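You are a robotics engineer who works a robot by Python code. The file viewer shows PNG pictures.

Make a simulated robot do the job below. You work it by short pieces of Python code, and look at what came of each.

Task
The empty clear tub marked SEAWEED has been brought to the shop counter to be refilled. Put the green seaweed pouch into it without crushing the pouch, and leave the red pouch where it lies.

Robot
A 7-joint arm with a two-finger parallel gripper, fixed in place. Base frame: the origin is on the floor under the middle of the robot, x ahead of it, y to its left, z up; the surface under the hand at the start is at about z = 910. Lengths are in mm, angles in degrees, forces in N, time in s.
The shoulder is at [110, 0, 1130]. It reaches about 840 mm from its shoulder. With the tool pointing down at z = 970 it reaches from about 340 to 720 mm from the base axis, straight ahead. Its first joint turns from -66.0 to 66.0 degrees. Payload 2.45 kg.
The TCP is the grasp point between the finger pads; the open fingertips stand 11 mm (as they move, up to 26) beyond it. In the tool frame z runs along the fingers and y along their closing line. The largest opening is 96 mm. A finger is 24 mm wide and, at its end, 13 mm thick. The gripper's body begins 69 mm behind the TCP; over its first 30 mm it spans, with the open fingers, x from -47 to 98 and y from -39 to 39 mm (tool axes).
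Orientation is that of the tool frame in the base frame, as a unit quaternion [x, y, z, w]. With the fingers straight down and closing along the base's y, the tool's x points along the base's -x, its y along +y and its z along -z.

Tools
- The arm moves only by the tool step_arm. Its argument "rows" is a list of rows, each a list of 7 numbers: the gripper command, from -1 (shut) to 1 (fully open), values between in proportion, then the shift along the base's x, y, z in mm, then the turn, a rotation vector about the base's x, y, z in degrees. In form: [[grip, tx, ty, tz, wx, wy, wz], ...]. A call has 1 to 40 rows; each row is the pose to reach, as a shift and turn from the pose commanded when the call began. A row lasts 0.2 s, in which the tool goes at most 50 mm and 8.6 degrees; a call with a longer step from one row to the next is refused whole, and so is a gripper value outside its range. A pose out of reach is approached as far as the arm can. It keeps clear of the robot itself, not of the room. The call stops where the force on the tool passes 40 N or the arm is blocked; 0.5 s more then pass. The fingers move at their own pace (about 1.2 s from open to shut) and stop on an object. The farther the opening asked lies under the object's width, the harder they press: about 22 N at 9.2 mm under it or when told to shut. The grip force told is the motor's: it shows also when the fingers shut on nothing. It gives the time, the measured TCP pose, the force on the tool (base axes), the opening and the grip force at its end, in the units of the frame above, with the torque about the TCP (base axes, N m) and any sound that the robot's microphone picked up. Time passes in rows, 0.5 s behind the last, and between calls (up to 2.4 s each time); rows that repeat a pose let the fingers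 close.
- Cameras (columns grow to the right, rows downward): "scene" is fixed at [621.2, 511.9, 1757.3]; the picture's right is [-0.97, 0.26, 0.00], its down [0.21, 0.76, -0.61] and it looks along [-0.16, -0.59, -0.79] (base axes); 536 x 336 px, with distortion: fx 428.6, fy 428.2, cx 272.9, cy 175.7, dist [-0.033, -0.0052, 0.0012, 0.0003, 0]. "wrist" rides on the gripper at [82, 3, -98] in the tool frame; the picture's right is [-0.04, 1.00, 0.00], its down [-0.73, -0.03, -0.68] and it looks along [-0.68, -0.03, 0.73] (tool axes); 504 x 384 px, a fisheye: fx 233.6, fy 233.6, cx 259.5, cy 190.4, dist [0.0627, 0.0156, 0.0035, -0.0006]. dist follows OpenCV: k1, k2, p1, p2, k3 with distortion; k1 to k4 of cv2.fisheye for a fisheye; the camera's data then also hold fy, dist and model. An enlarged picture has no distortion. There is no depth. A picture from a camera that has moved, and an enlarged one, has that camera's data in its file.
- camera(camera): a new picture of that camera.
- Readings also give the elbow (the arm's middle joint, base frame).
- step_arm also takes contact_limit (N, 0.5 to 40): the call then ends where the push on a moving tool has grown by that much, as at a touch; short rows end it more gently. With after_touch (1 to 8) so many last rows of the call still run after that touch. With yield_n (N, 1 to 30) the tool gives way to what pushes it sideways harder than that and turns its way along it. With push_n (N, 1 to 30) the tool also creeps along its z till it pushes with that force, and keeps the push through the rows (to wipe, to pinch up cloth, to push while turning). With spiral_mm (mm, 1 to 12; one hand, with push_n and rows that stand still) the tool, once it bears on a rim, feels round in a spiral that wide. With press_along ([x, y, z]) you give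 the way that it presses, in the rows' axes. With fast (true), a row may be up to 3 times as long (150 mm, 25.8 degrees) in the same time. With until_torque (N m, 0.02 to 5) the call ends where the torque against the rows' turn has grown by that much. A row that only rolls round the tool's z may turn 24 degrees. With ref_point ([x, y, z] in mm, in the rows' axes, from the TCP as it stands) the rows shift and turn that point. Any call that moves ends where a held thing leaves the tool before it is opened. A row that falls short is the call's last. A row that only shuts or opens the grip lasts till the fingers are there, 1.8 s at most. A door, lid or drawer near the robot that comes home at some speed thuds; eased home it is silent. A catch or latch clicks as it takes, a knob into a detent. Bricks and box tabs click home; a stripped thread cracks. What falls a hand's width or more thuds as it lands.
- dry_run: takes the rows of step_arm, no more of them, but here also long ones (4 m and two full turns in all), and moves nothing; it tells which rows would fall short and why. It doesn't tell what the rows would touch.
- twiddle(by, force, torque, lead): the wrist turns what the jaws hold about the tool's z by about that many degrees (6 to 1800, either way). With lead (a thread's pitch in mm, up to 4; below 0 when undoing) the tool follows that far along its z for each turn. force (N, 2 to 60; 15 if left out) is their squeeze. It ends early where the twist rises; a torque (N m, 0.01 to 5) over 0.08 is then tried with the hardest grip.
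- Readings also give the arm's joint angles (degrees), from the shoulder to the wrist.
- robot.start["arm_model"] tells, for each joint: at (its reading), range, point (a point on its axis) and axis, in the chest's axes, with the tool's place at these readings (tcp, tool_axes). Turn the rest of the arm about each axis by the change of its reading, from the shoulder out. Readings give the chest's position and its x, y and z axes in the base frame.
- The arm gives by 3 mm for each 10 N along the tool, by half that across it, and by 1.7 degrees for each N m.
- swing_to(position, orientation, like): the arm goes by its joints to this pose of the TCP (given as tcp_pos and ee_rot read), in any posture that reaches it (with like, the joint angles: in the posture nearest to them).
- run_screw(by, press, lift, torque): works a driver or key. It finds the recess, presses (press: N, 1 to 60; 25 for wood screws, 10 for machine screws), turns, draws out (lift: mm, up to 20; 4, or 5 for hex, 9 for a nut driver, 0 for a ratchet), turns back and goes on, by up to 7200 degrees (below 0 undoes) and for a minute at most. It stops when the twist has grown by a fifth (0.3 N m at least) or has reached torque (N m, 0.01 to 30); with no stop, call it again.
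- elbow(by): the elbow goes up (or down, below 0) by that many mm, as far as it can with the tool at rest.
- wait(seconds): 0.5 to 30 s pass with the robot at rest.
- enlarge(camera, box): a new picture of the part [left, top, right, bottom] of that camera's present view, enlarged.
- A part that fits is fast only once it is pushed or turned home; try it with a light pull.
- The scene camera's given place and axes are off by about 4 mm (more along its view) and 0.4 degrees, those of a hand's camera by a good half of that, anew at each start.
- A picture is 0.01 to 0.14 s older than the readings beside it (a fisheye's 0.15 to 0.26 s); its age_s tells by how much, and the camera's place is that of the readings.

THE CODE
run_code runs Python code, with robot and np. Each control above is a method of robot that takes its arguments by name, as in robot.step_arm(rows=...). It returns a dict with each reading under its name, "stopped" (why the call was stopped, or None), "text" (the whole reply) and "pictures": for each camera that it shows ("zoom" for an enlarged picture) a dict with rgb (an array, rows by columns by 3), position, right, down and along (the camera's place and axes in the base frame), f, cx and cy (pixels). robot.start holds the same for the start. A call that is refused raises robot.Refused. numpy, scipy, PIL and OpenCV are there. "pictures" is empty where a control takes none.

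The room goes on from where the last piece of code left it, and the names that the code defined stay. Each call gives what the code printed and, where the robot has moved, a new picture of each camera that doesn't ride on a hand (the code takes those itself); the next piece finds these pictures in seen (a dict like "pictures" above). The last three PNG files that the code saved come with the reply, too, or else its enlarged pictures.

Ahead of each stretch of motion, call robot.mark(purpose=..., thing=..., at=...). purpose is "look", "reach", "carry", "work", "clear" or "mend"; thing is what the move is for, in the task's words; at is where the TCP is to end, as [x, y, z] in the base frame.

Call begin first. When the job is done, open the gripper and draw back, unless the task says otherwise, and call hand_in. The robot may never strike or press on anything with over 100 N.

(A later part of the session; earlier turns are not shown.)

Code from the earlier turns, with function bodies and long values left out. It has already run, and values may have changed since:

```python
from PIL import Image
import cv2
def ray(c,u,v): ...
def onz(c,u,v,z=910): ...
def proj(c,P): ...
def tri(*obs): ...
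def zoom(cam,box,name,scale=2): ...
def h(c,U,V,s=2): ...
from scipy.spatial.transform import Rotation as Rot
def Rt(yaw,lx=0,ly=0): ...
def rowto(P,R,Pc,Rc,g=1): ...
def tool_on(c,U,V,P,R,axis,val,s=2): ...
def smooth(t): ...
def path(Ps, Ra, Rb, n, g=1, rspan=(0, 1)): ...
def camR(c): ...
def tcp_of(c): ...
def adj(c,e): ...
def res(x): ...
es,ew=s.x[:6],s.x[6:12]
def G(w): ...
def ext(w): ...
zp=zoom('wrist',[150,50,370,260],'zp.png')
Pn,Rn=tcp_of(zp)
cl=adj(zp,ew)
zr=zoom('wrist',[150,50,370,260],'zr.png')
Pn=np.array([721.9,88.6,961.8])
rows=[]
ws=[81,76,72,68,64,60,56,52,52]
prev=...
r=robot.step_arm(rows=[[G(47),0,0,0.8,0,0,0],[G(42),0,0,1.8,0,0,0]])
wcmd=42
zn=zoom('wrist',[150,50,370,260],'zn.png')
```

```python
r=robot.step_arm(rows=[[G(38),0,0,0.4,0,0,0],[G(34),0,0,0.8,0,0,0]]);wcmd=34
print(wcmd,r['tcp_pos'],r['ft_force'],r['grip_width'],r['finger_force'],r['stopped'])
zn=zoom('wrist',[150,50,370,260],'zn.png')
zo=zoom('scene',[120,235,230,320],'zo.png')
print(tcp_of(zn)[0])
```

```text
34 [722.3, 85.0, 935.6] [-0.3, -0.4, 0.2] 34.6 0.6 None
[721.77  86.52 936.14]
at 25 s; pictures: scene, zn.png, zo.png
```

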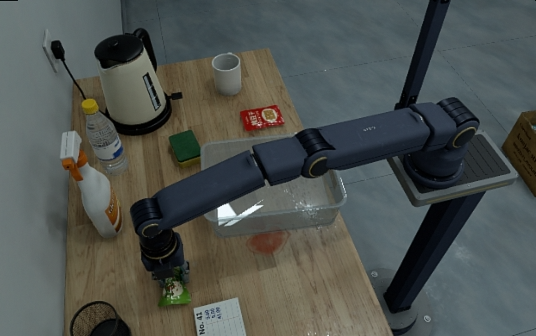

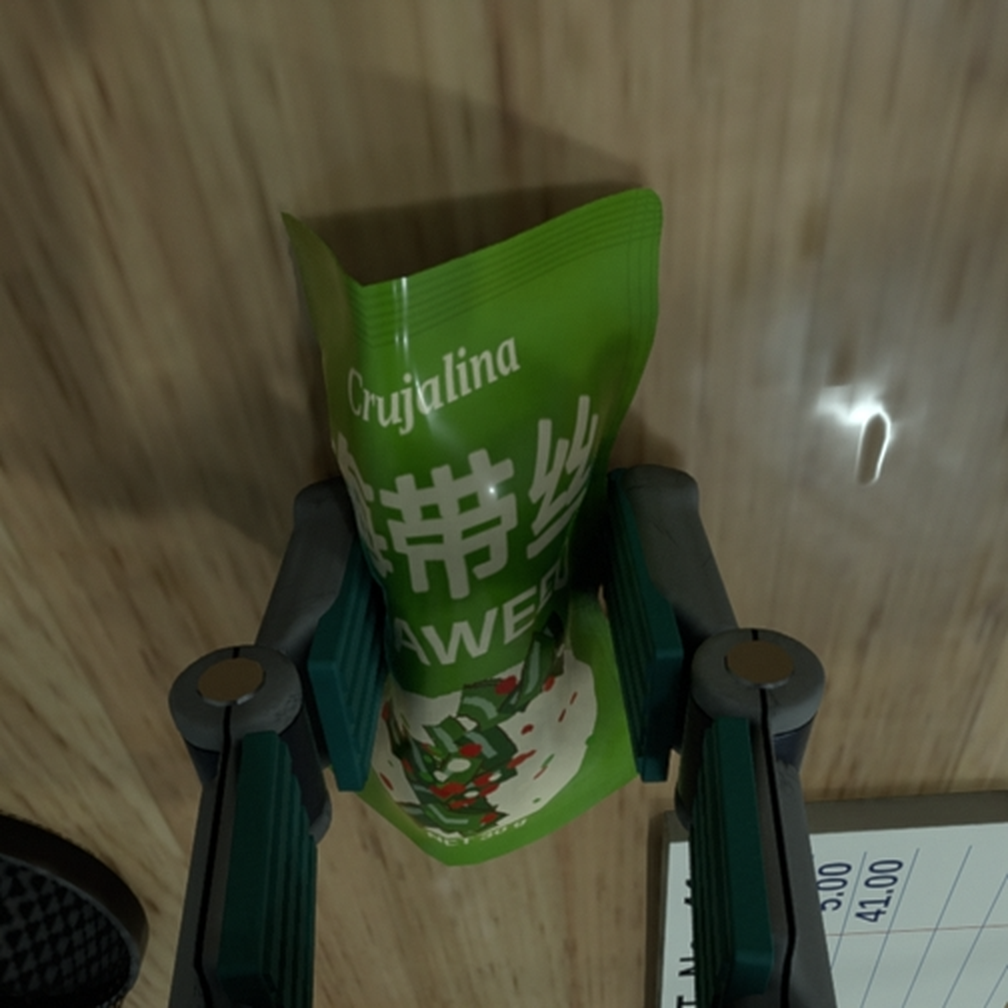

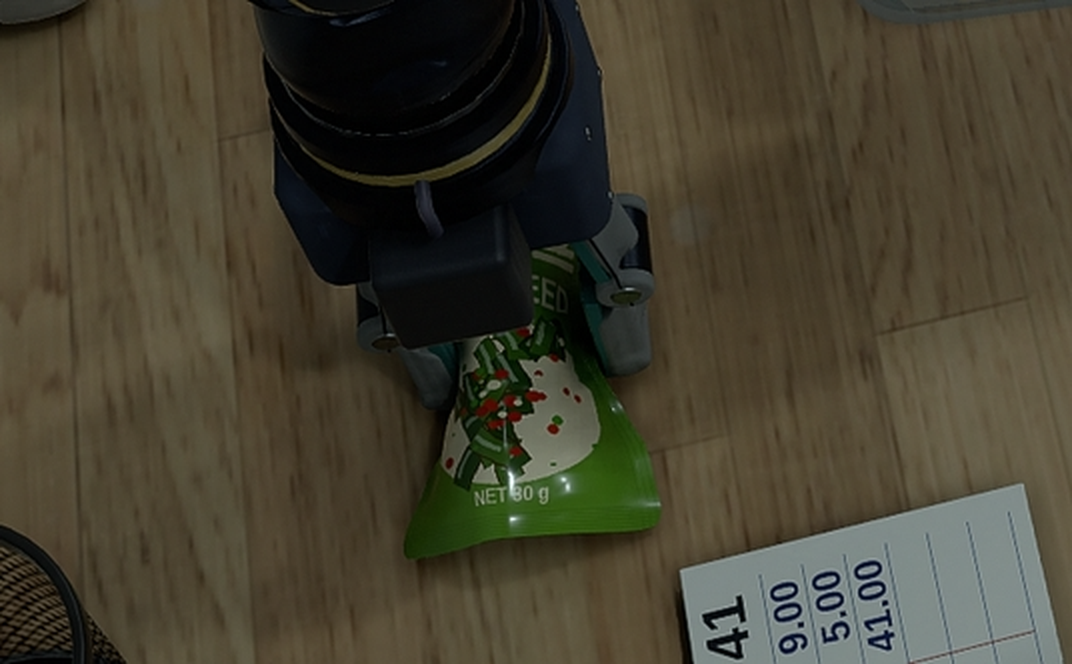

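```python
r=robot.step_arm(rows=[[G(30),0,0,0.1,0,0,0],[G(26),0,0,0.2,0,0,0]]);wcmd=26
print(wcmd,r['tcp_pos'],r['ft_force'],r['grip_width'],r['finger_force'],r['stopped'])
zn=zoom('wrist',[150,50,370,260],'zn.png')
zo=zoom('scene',[120,235,230,320],'zo.png')
print(tcp_of(zn)[0])
```

```text
26 [722.3, 85.0, 935.9] [0.6, -0.6, 0.3] 25.7 0.5 None
[721.77  86.52 936.54]
at 26 s; pictures: scene, zn.png, zo.png
```

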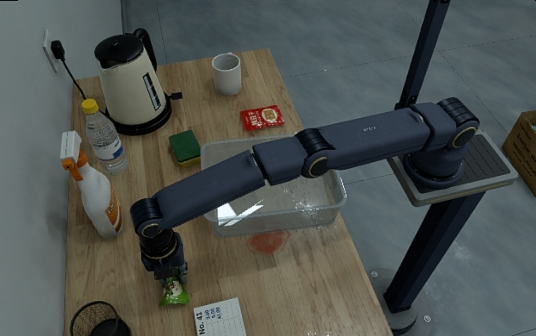

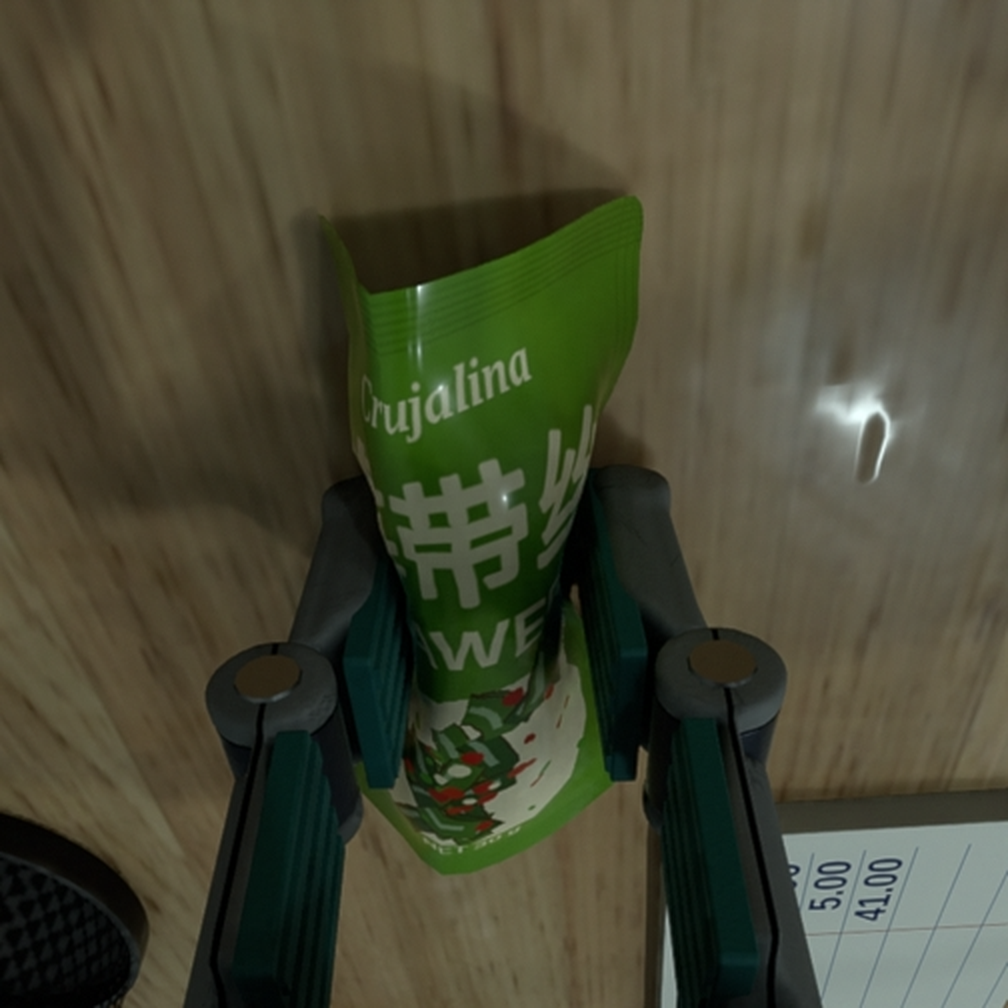

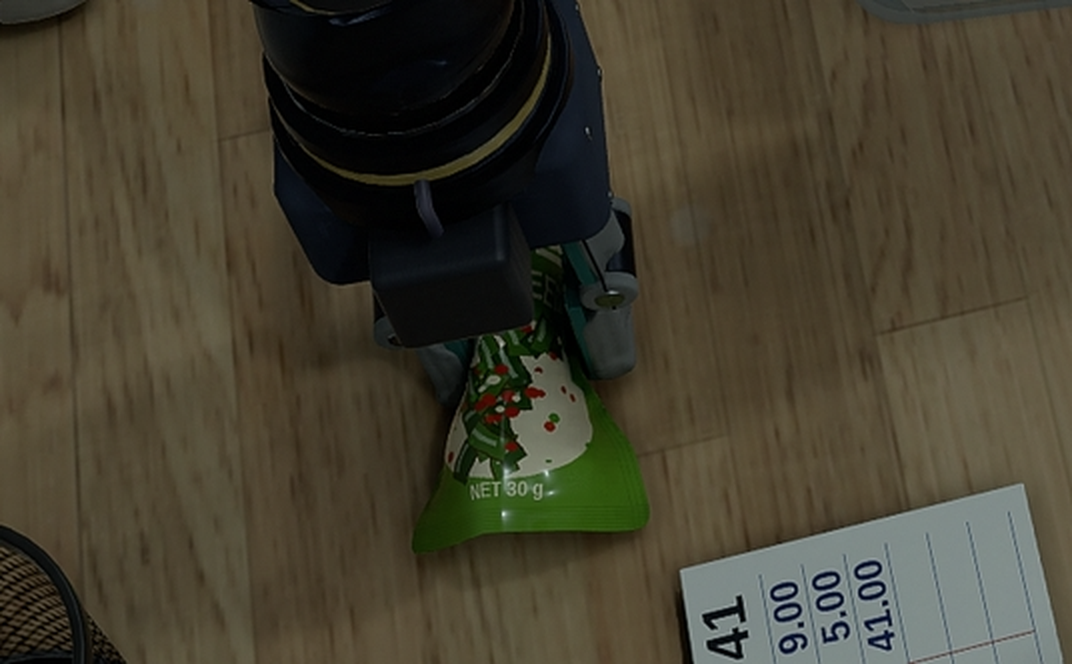

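```python
r=robot.step_arm(rows=[[G(22),0,0,0,0,0,0]]);wcmd=22
print(wcmd,r['tcp_pos'],r['ft_force'],r['grip_width'],r['finger_force'],r['stopped'])
zn=zoom('wrist',[150,50,370,260],'zn.png')
robot.mark(purpose='carry',thing='green seaweed pouch',at=[485,-62,942])
rows=[[G(22),-6*s*s,0,30*s,0,0,0] for s in smooth(np.linspace(0,1,7)[1:])]
r=robot.step_arm(rows=rows);print(r['text'])
zp=zoom('wrist',[150,50,370,260],'zp.png')
zq=zoom('scene',[120,225,230,310],'zq.png')
print(tcp_of(zp)[0])
```

```text
22 [722.3, 85.0, 936.0] [0.4, 0.8, 0.5] 22.3 0.1 None
time_s: 28.8
tcp_pos: [716.5, 85.9, 965.4]
ee_rot: [-0.688, 0.725, 0.0, 0.0]
ft_force: [-0.7, 0.3, 0.5]
moment: [0.02, 0.02, 0.01]
grip_width: 22.0
finger_force: 0.1
joint angles: [-7.4, 71.5, 3.1, 28.5, -2.9, 80.1, -78.1]
elbow: [419.5, 40.6, 1202.8]
joints allow a turn about the tool's z of: [260.0, -100.0]
chest position: [110.4, 0.0, 1130.6]
chest axes: [[1.0, 0.0, 0.0], [0.0, 1.0, 0.0], [0.0, 0.0, 1.0]]
[716.65  86.53 965.53]
at 29 s; pictures: scene, zn.png, zp.png, zq.png
```

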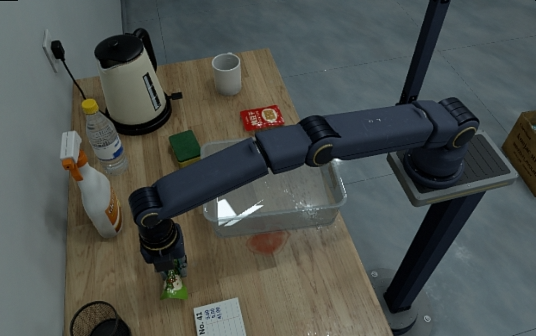

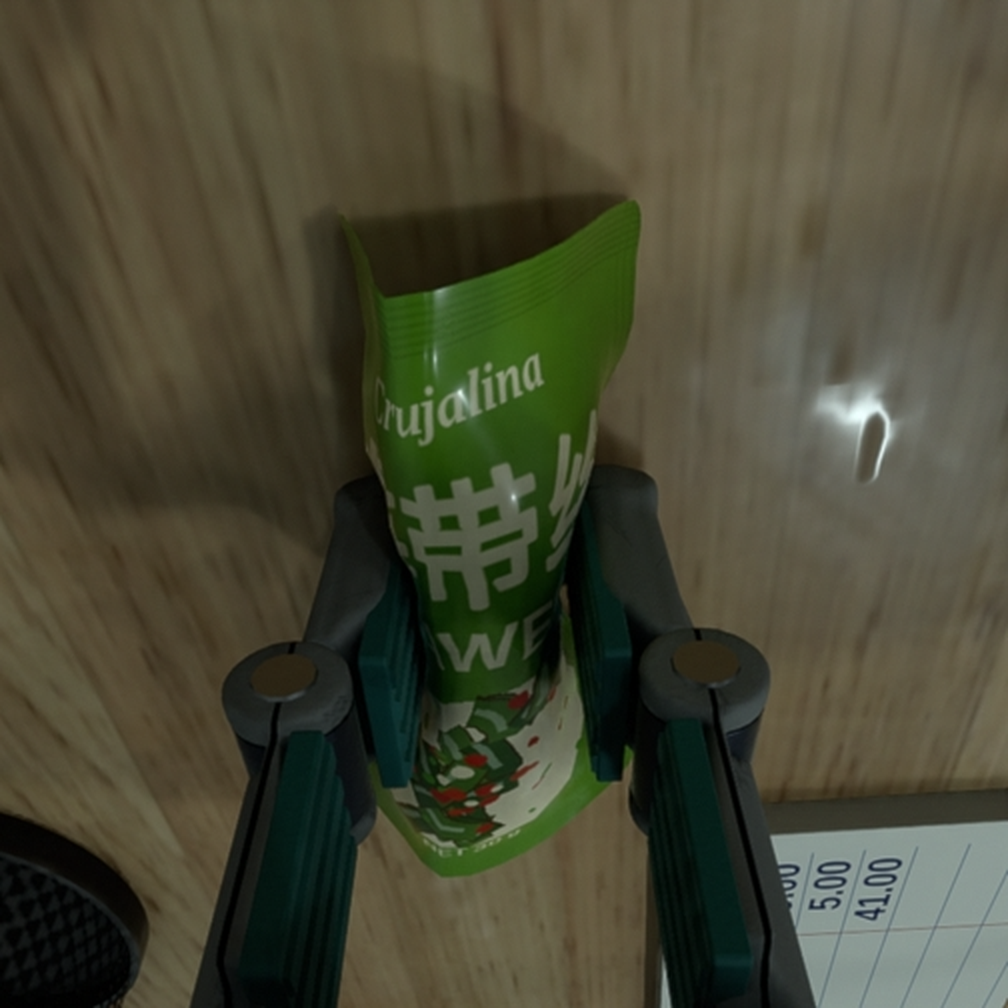

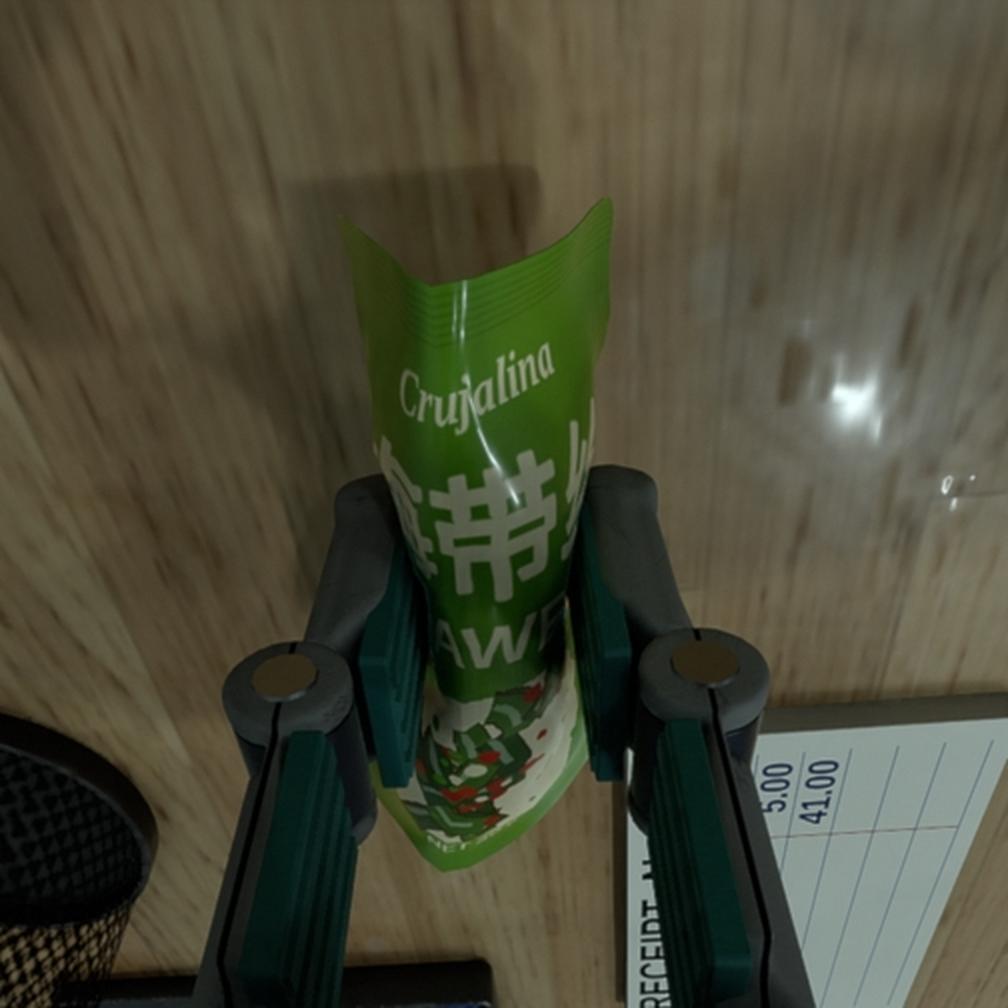

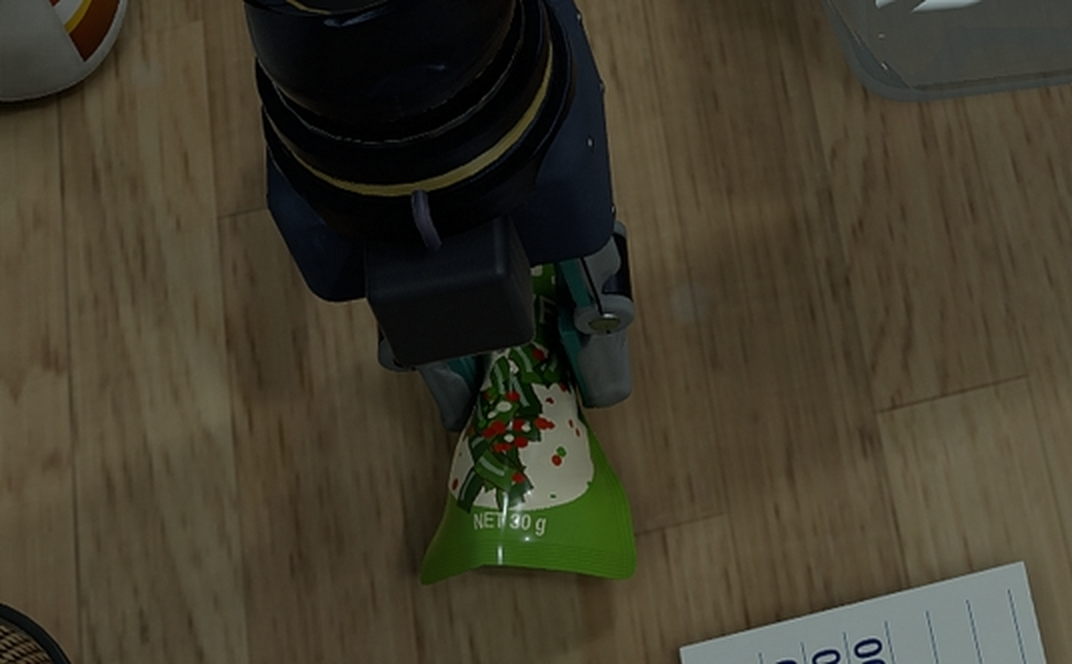

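```python
zr=zoom('wrist',[150,50,370,260],'zr.png')
a=cv2.cvtColor(zp['rgb'],cv2.COLOR_RGB2GRAY).astype(np.float32)[220:340,205:290];b=cv2.cvtColor(zr['rgb'],cv2.COLOR_RGB2GRAY).astype(np.float32)[220:340,205:290]
print(cv2.phaseCorrelate(a,b))
Pc=np.array([716.4,86.4,965.7]);Rc=Rt(87.2)
P3=np.array([488,-62,975.]);R3=Rt(-7.3)
rows=path([Pc,[700,86,1130],[600,20,1100],[488,-62,1130],P3],Rc,R3,21,g=G(22),rspan=(0.05,0.9))
print(robot.dry_run(rows=rows)['text'])
Rtub=Rot.from_euler('z',-7.3,degrees=True);Ct=np.array([473,-60,0])
def rimdist(p):
    q=Rtub.inv().apply(p-Ct);d=np.abs(q[:2])-[147,107]
    sd=np.linalg.norm(np.maximum(d,0))+min(d.max(),0)
    return np.hypot(max(abs(sd)-5,0),max(q[2]-1012,0))
pts=[[sx*57,sy*28,33] for sx in(-1,0,1) for sy in(-1,1)];cam=[[x,y,-80] for x in(98,118) for y in(-20,20)]
for row in rows:
    P=Pc+row[1:4];R=Rot.from_rotvec(np.radians(row[4:]))*Rc
    print(P,round(row[6]),round(min(rimdist(P+R.apply(p)) for p in pts)),round(min(rimdist(P+R.apply(p)) for p in cam)))
```

```text
((-0.012524105363034721, 0.01667420278880627), 0.9926962937249078)
max step 30.25811269809526 7.9103752227534585
every row is in reach
[716.11  86.39 968.48] 0 48 69
[715.15  86.26 976.44] -1 46 72
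[713.21  85.79 988.97] -3 42 76
[ 709.7    84.53 1005.36] -7 35 83
[ 703.7    81.83 1024.65] -12 25 96
[ 694.     76.76 1045.31] -18 11 113
[ 679.52   68.42 1065.  ] -25 20 133
[ 660.24   56.56 1081.04] -32 36 149
[ 637.52   41.95 1091.94] -40 47 163
[ 613.01   25.67 1097.66] -47 53 175
[ 587.99    8.68 1098.61] -55 54 179
[ 563.51   -8.25 1094.94] -63 50 179
[ 540.7   -24.24 1086.4 ] -70 42 174
[ 521.03  -38.2  1072.7 ] -77 41 156
[ 506.12  -48.88 1054.54] -83 49 134
[ 496.6   -55.75 1034.35] -88 59 112
[ 491.45  -59.49 1015.  ] -92 65 93
[489.08 -61.21 998.45] -94 69 77
[488.22 -61.84 985.81] -95 70 67
[488.01 -61.99 977.8 ] -95 70 60
[488. -62. 975.] -95 70 58
at 29 s; pictures: scene, zr.png
```

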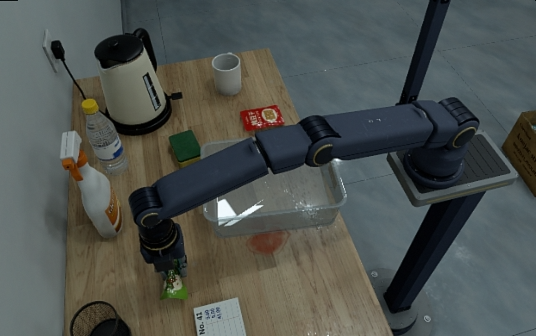

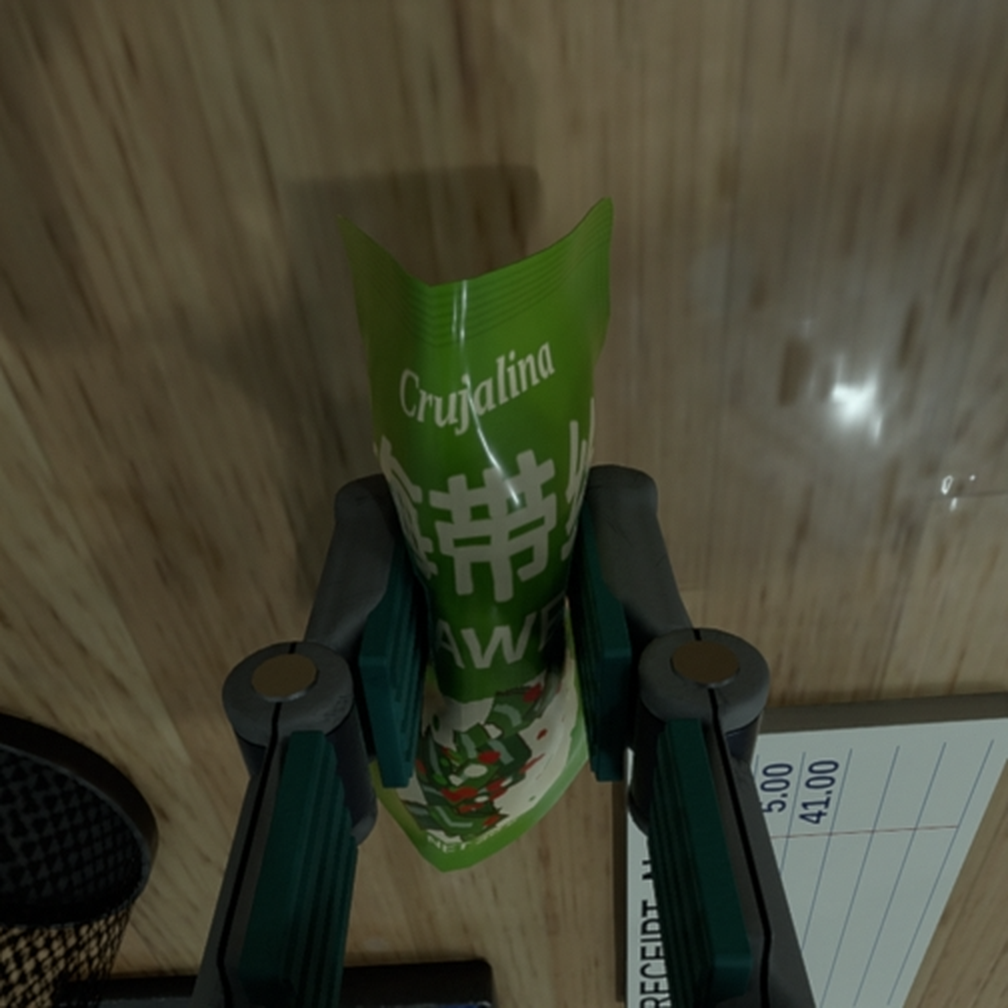

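```python
P3=np.array([488,-62,944.])
rows=path([Pc,[706,88,1160],[610,30,1095],[480,-68,1140],P3],Rc,R3,25,g=G(19),rspan=(0.12,0.86))
cl=[]
for row in rows:
    P=Pc+row[1:4];R=Rot.from_rotvec(np.radians(row[4:]))*Rc
    cl.append((round(min(rimdist(P+R.apply(p)) for p in pts)),round(min(rimdist(P+R.apply(p)) for p in cam))))
print(cl)
d=robot.dry_run(rows=rows)['text'];print(d)
if d.startswith('every') and min(min(c) for c in cl)>=18:
    robot.mark(purpose='carry',thing='green seaweed pouch',at=list(P3))
    r=robot.step_arm(rows=rows);print(r['text'])
    w2=robot.camera(camera='wrist')['pictures']['wrist']; Image.fromarray(w2['rgb']).resize((1008,768),Image.LANCZOS).save('w2.png')
    zt=zoom('wrist',[150,50,370,260],'zt.png')
    zu=zoom('scene',[190,120,360,245],'zu.png')
    print(tcp_of(zt)[0])
```

```text
max step 27.956265487987682 7.649102718496437
[(48, 69), (48, 72), (47, 77), (45, 85), (40, 95), (32, 107), (22, 122), (27, 140), (43, 156), (55, 167), (60, 176), (60, 185), (57, 185), (50, 182), (40, 170), (37, 155), (44, 132), (56, 110), (63, 90), (68, 72), (70, 59), (70, 49), (70, 44), (70, 42), (70, 41)]
every row is in reach
time_s: 34.0
tcp_pos: [487.3, -61.1, 943.2]
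ee_rot: [0.061, 0.998, 0.001, -0.001]
ft_force: [0.0, -1.0, 0.8]
moment: [0.0, 0.0, 0.02]
grip_width: 19.3
finger_force: 0.4
joint angles: [-0.9, 32.2, -12.6, 114.1, 11.8, 35.1, -12.5]
elbow: [305.4, -2.2, 1388.0]
joints allow a turn about the tool's z of: [230.0, -220.0]
chest position: [110.4, 0.0, 1130.6]
chest axes: [[1.0, 0.0, 0.0], [0.0, 1.0, 0.0], [0.0, 0.0, 1.0]]
[486.96 -61.93 942.48]
at 34 s; pictures: scene, w2.png, zt.png, zu.png
```

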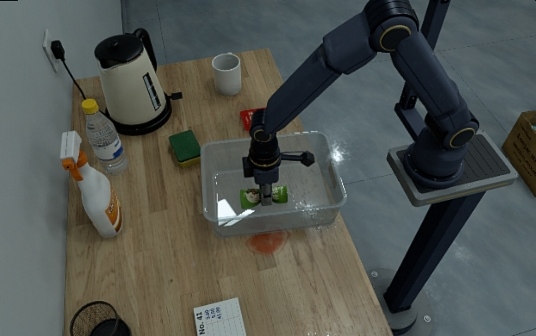

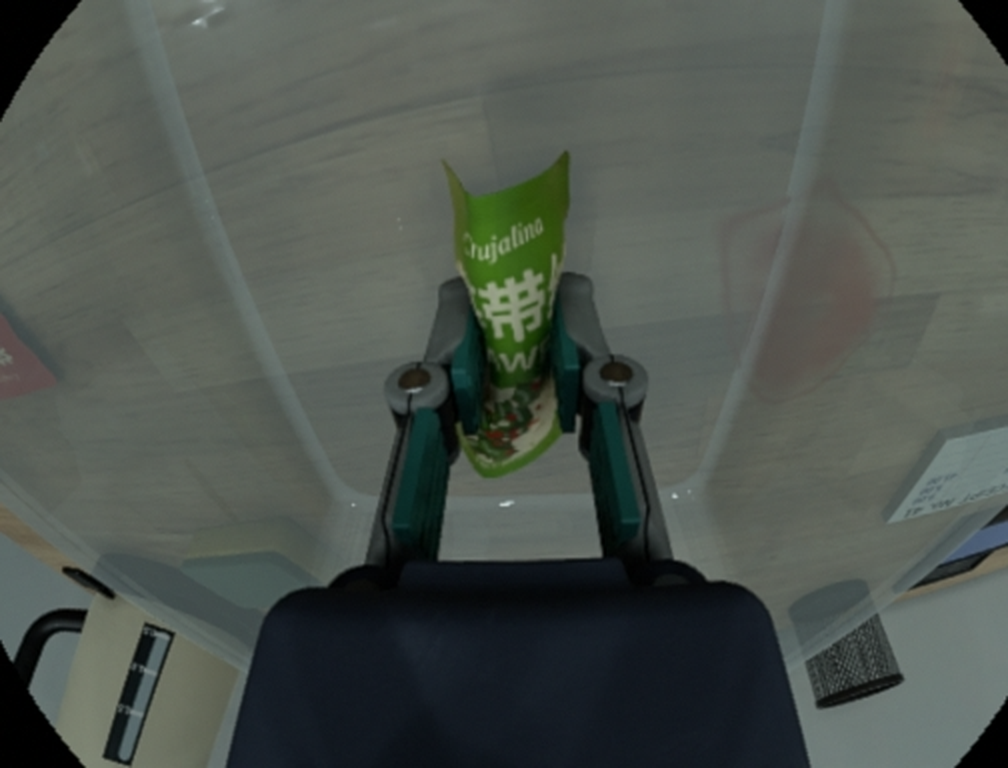

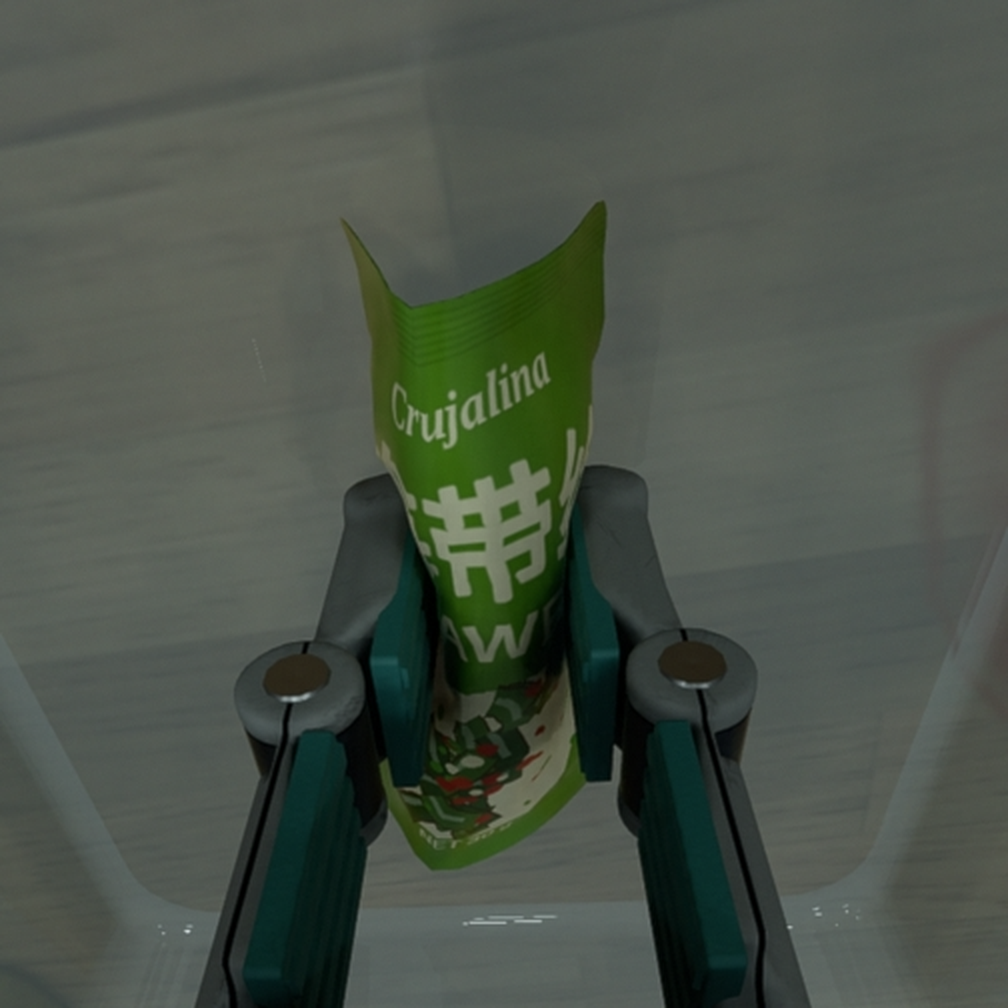

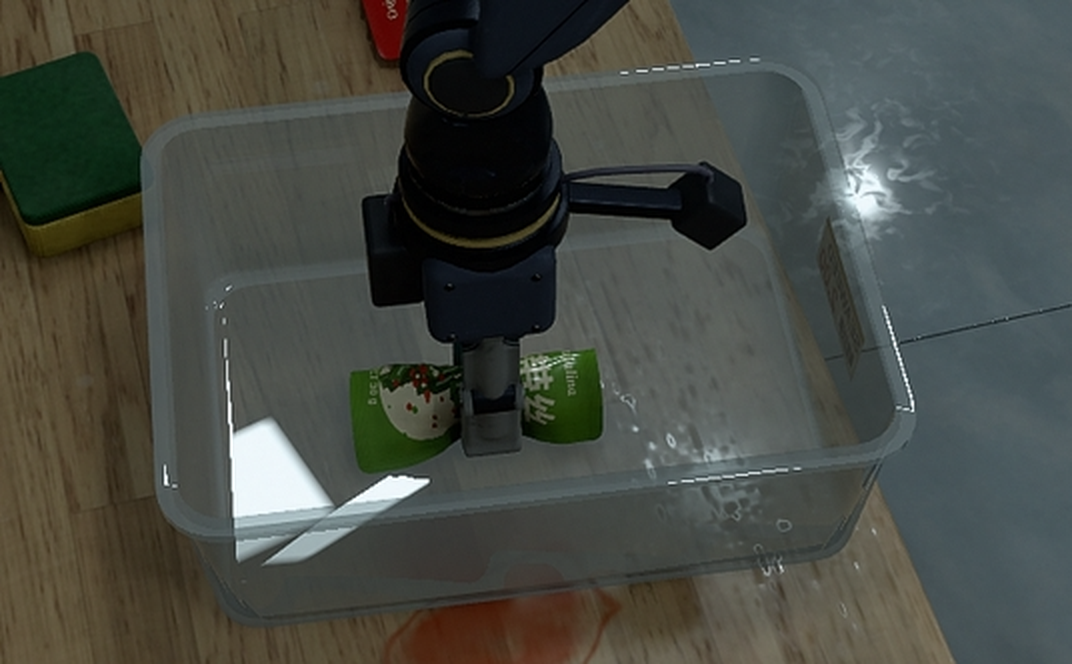

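```python
robot.mark(purpose='clear',thing='green seaweed pouch',at=[488,-62,1134])
rows=[[G(w),0,0,z,0,0,0] for w,z in((30,-1),(44,-1.5),(58,-1.5),(72,-1),(86,0),(96,2))]
rows+=[[1,0,0,2+188*s,0,0,0] for s in smooth(np.linspace(0,1,10)[1:])]
r=robot.step_arm(rows=rows);print(r['text'])
zt=zoom('wrist',[170,20,350,170],'zt.png')
zu=zoom('scene',[190,95,360,245],'zu.png')
zv=zoom('scene',[230,170,305,225],'zv.png')
```

```text
time_s: 38.8
tcp_pos: [486.4, -61.7, 1134.4]
ee_rot: [0.061, 0.998, 0.001, -0.001]
ft_force: [-0.3, -0.2, 0.3]
moment: [0.03, 0.01, 0.01]
grip_width: 95.5
finger_force: 0.2
joint angles: [-4.3, 12.8, -16.1, 100.0, 3.9, 67.8, -5.9]
elbow: [209.5, -0.5, 1439.0]
joints allow a turn about the tool's z of: [230.0, -170.0]
chest position: [110.4, 0.0, 1130.6]
chest axes: [[1.0, 0.0, 0.0], [0.0, 1.0, 0.0], [0.0, 0.0, 1.0]]
at 39 s; pictures: scene, zt.png, zu.png, zv.png
```

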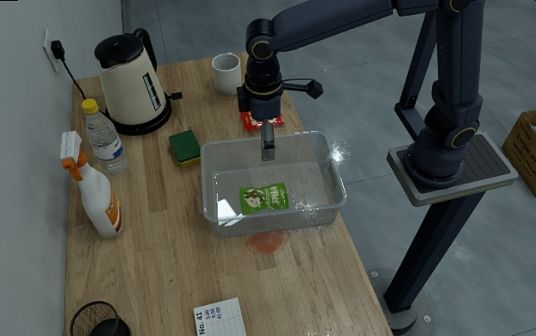

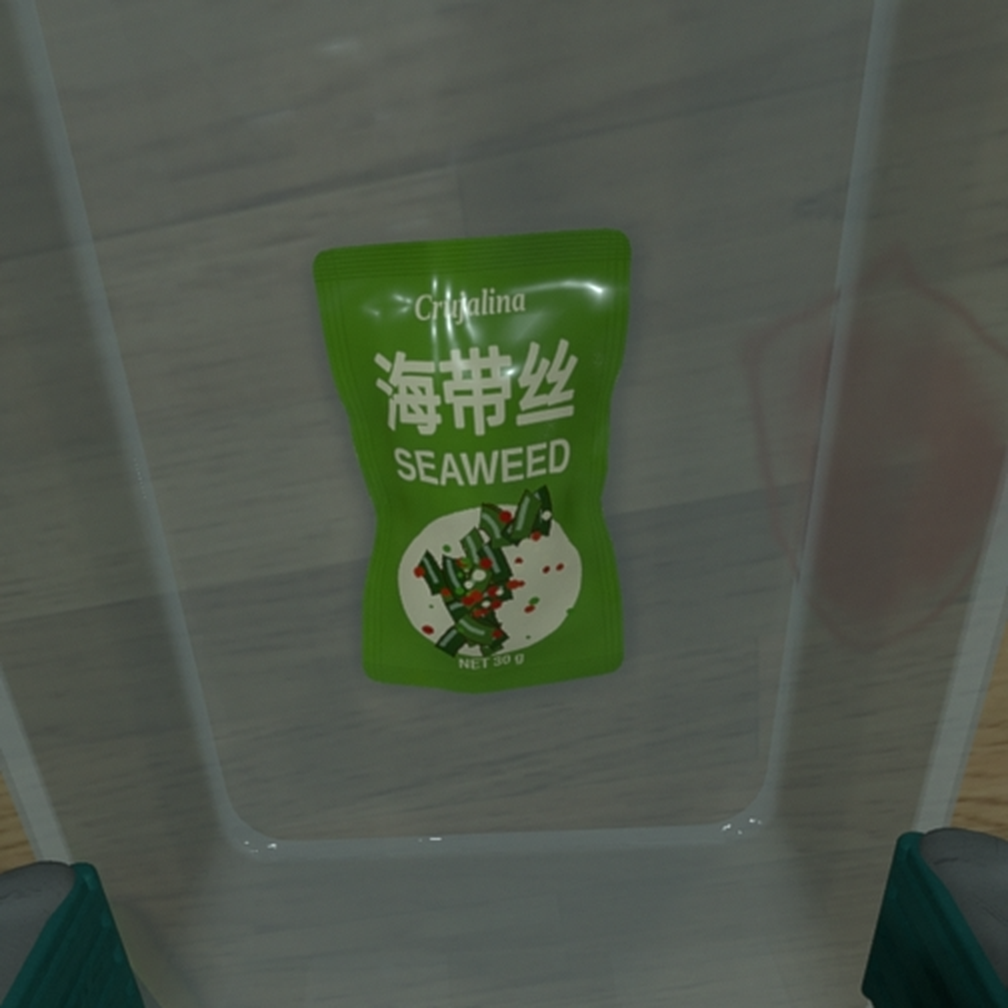

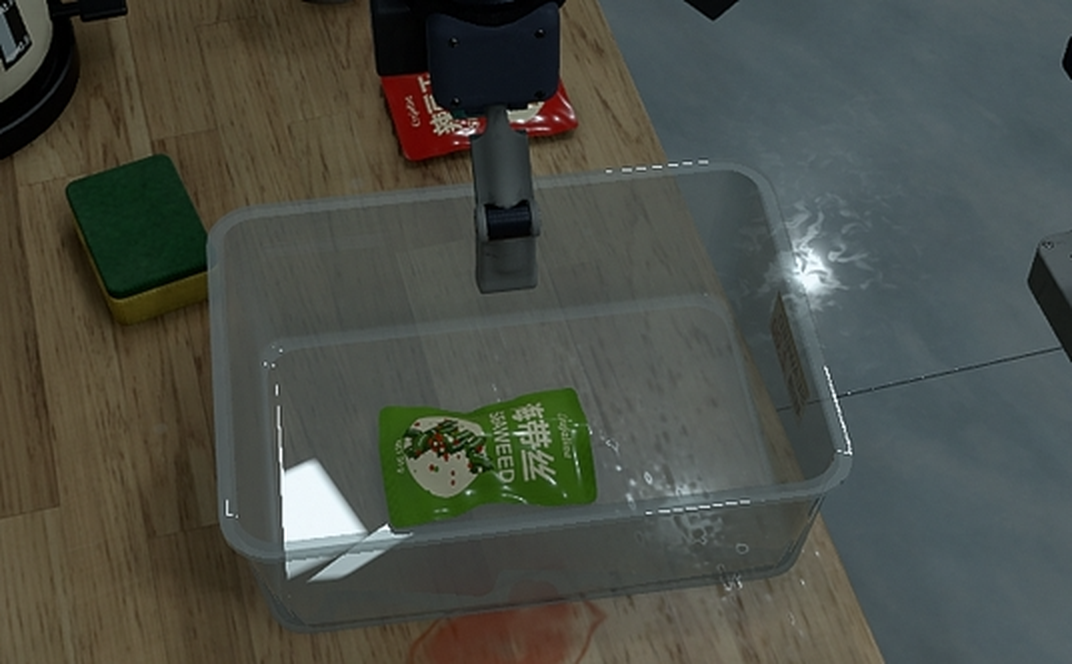

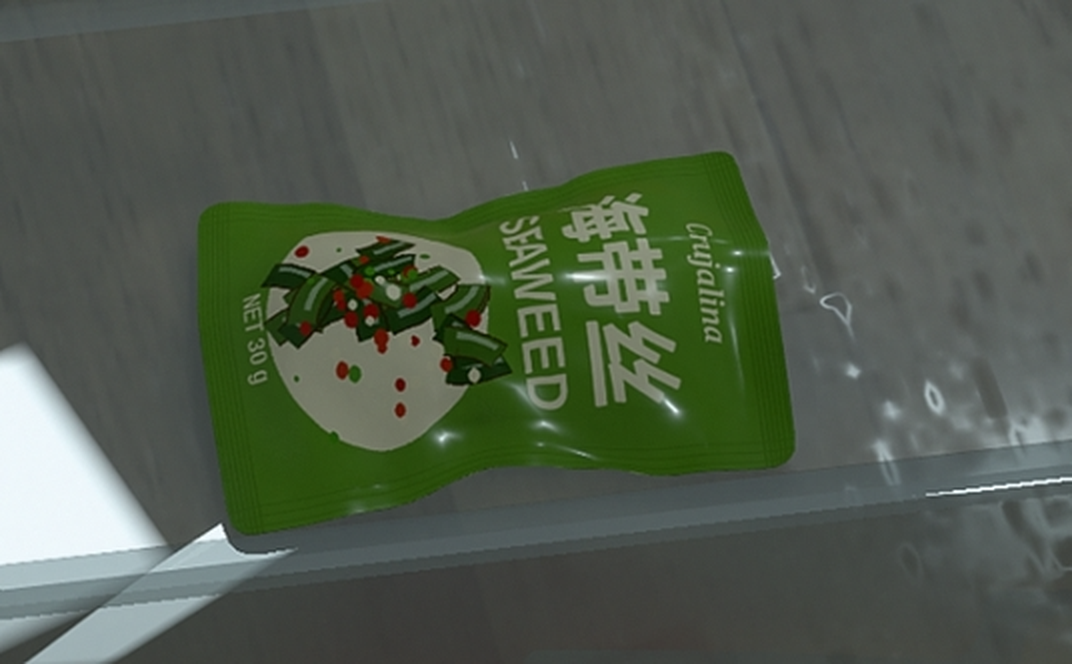

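Request:
hand_in()

```text
Handed in.
```

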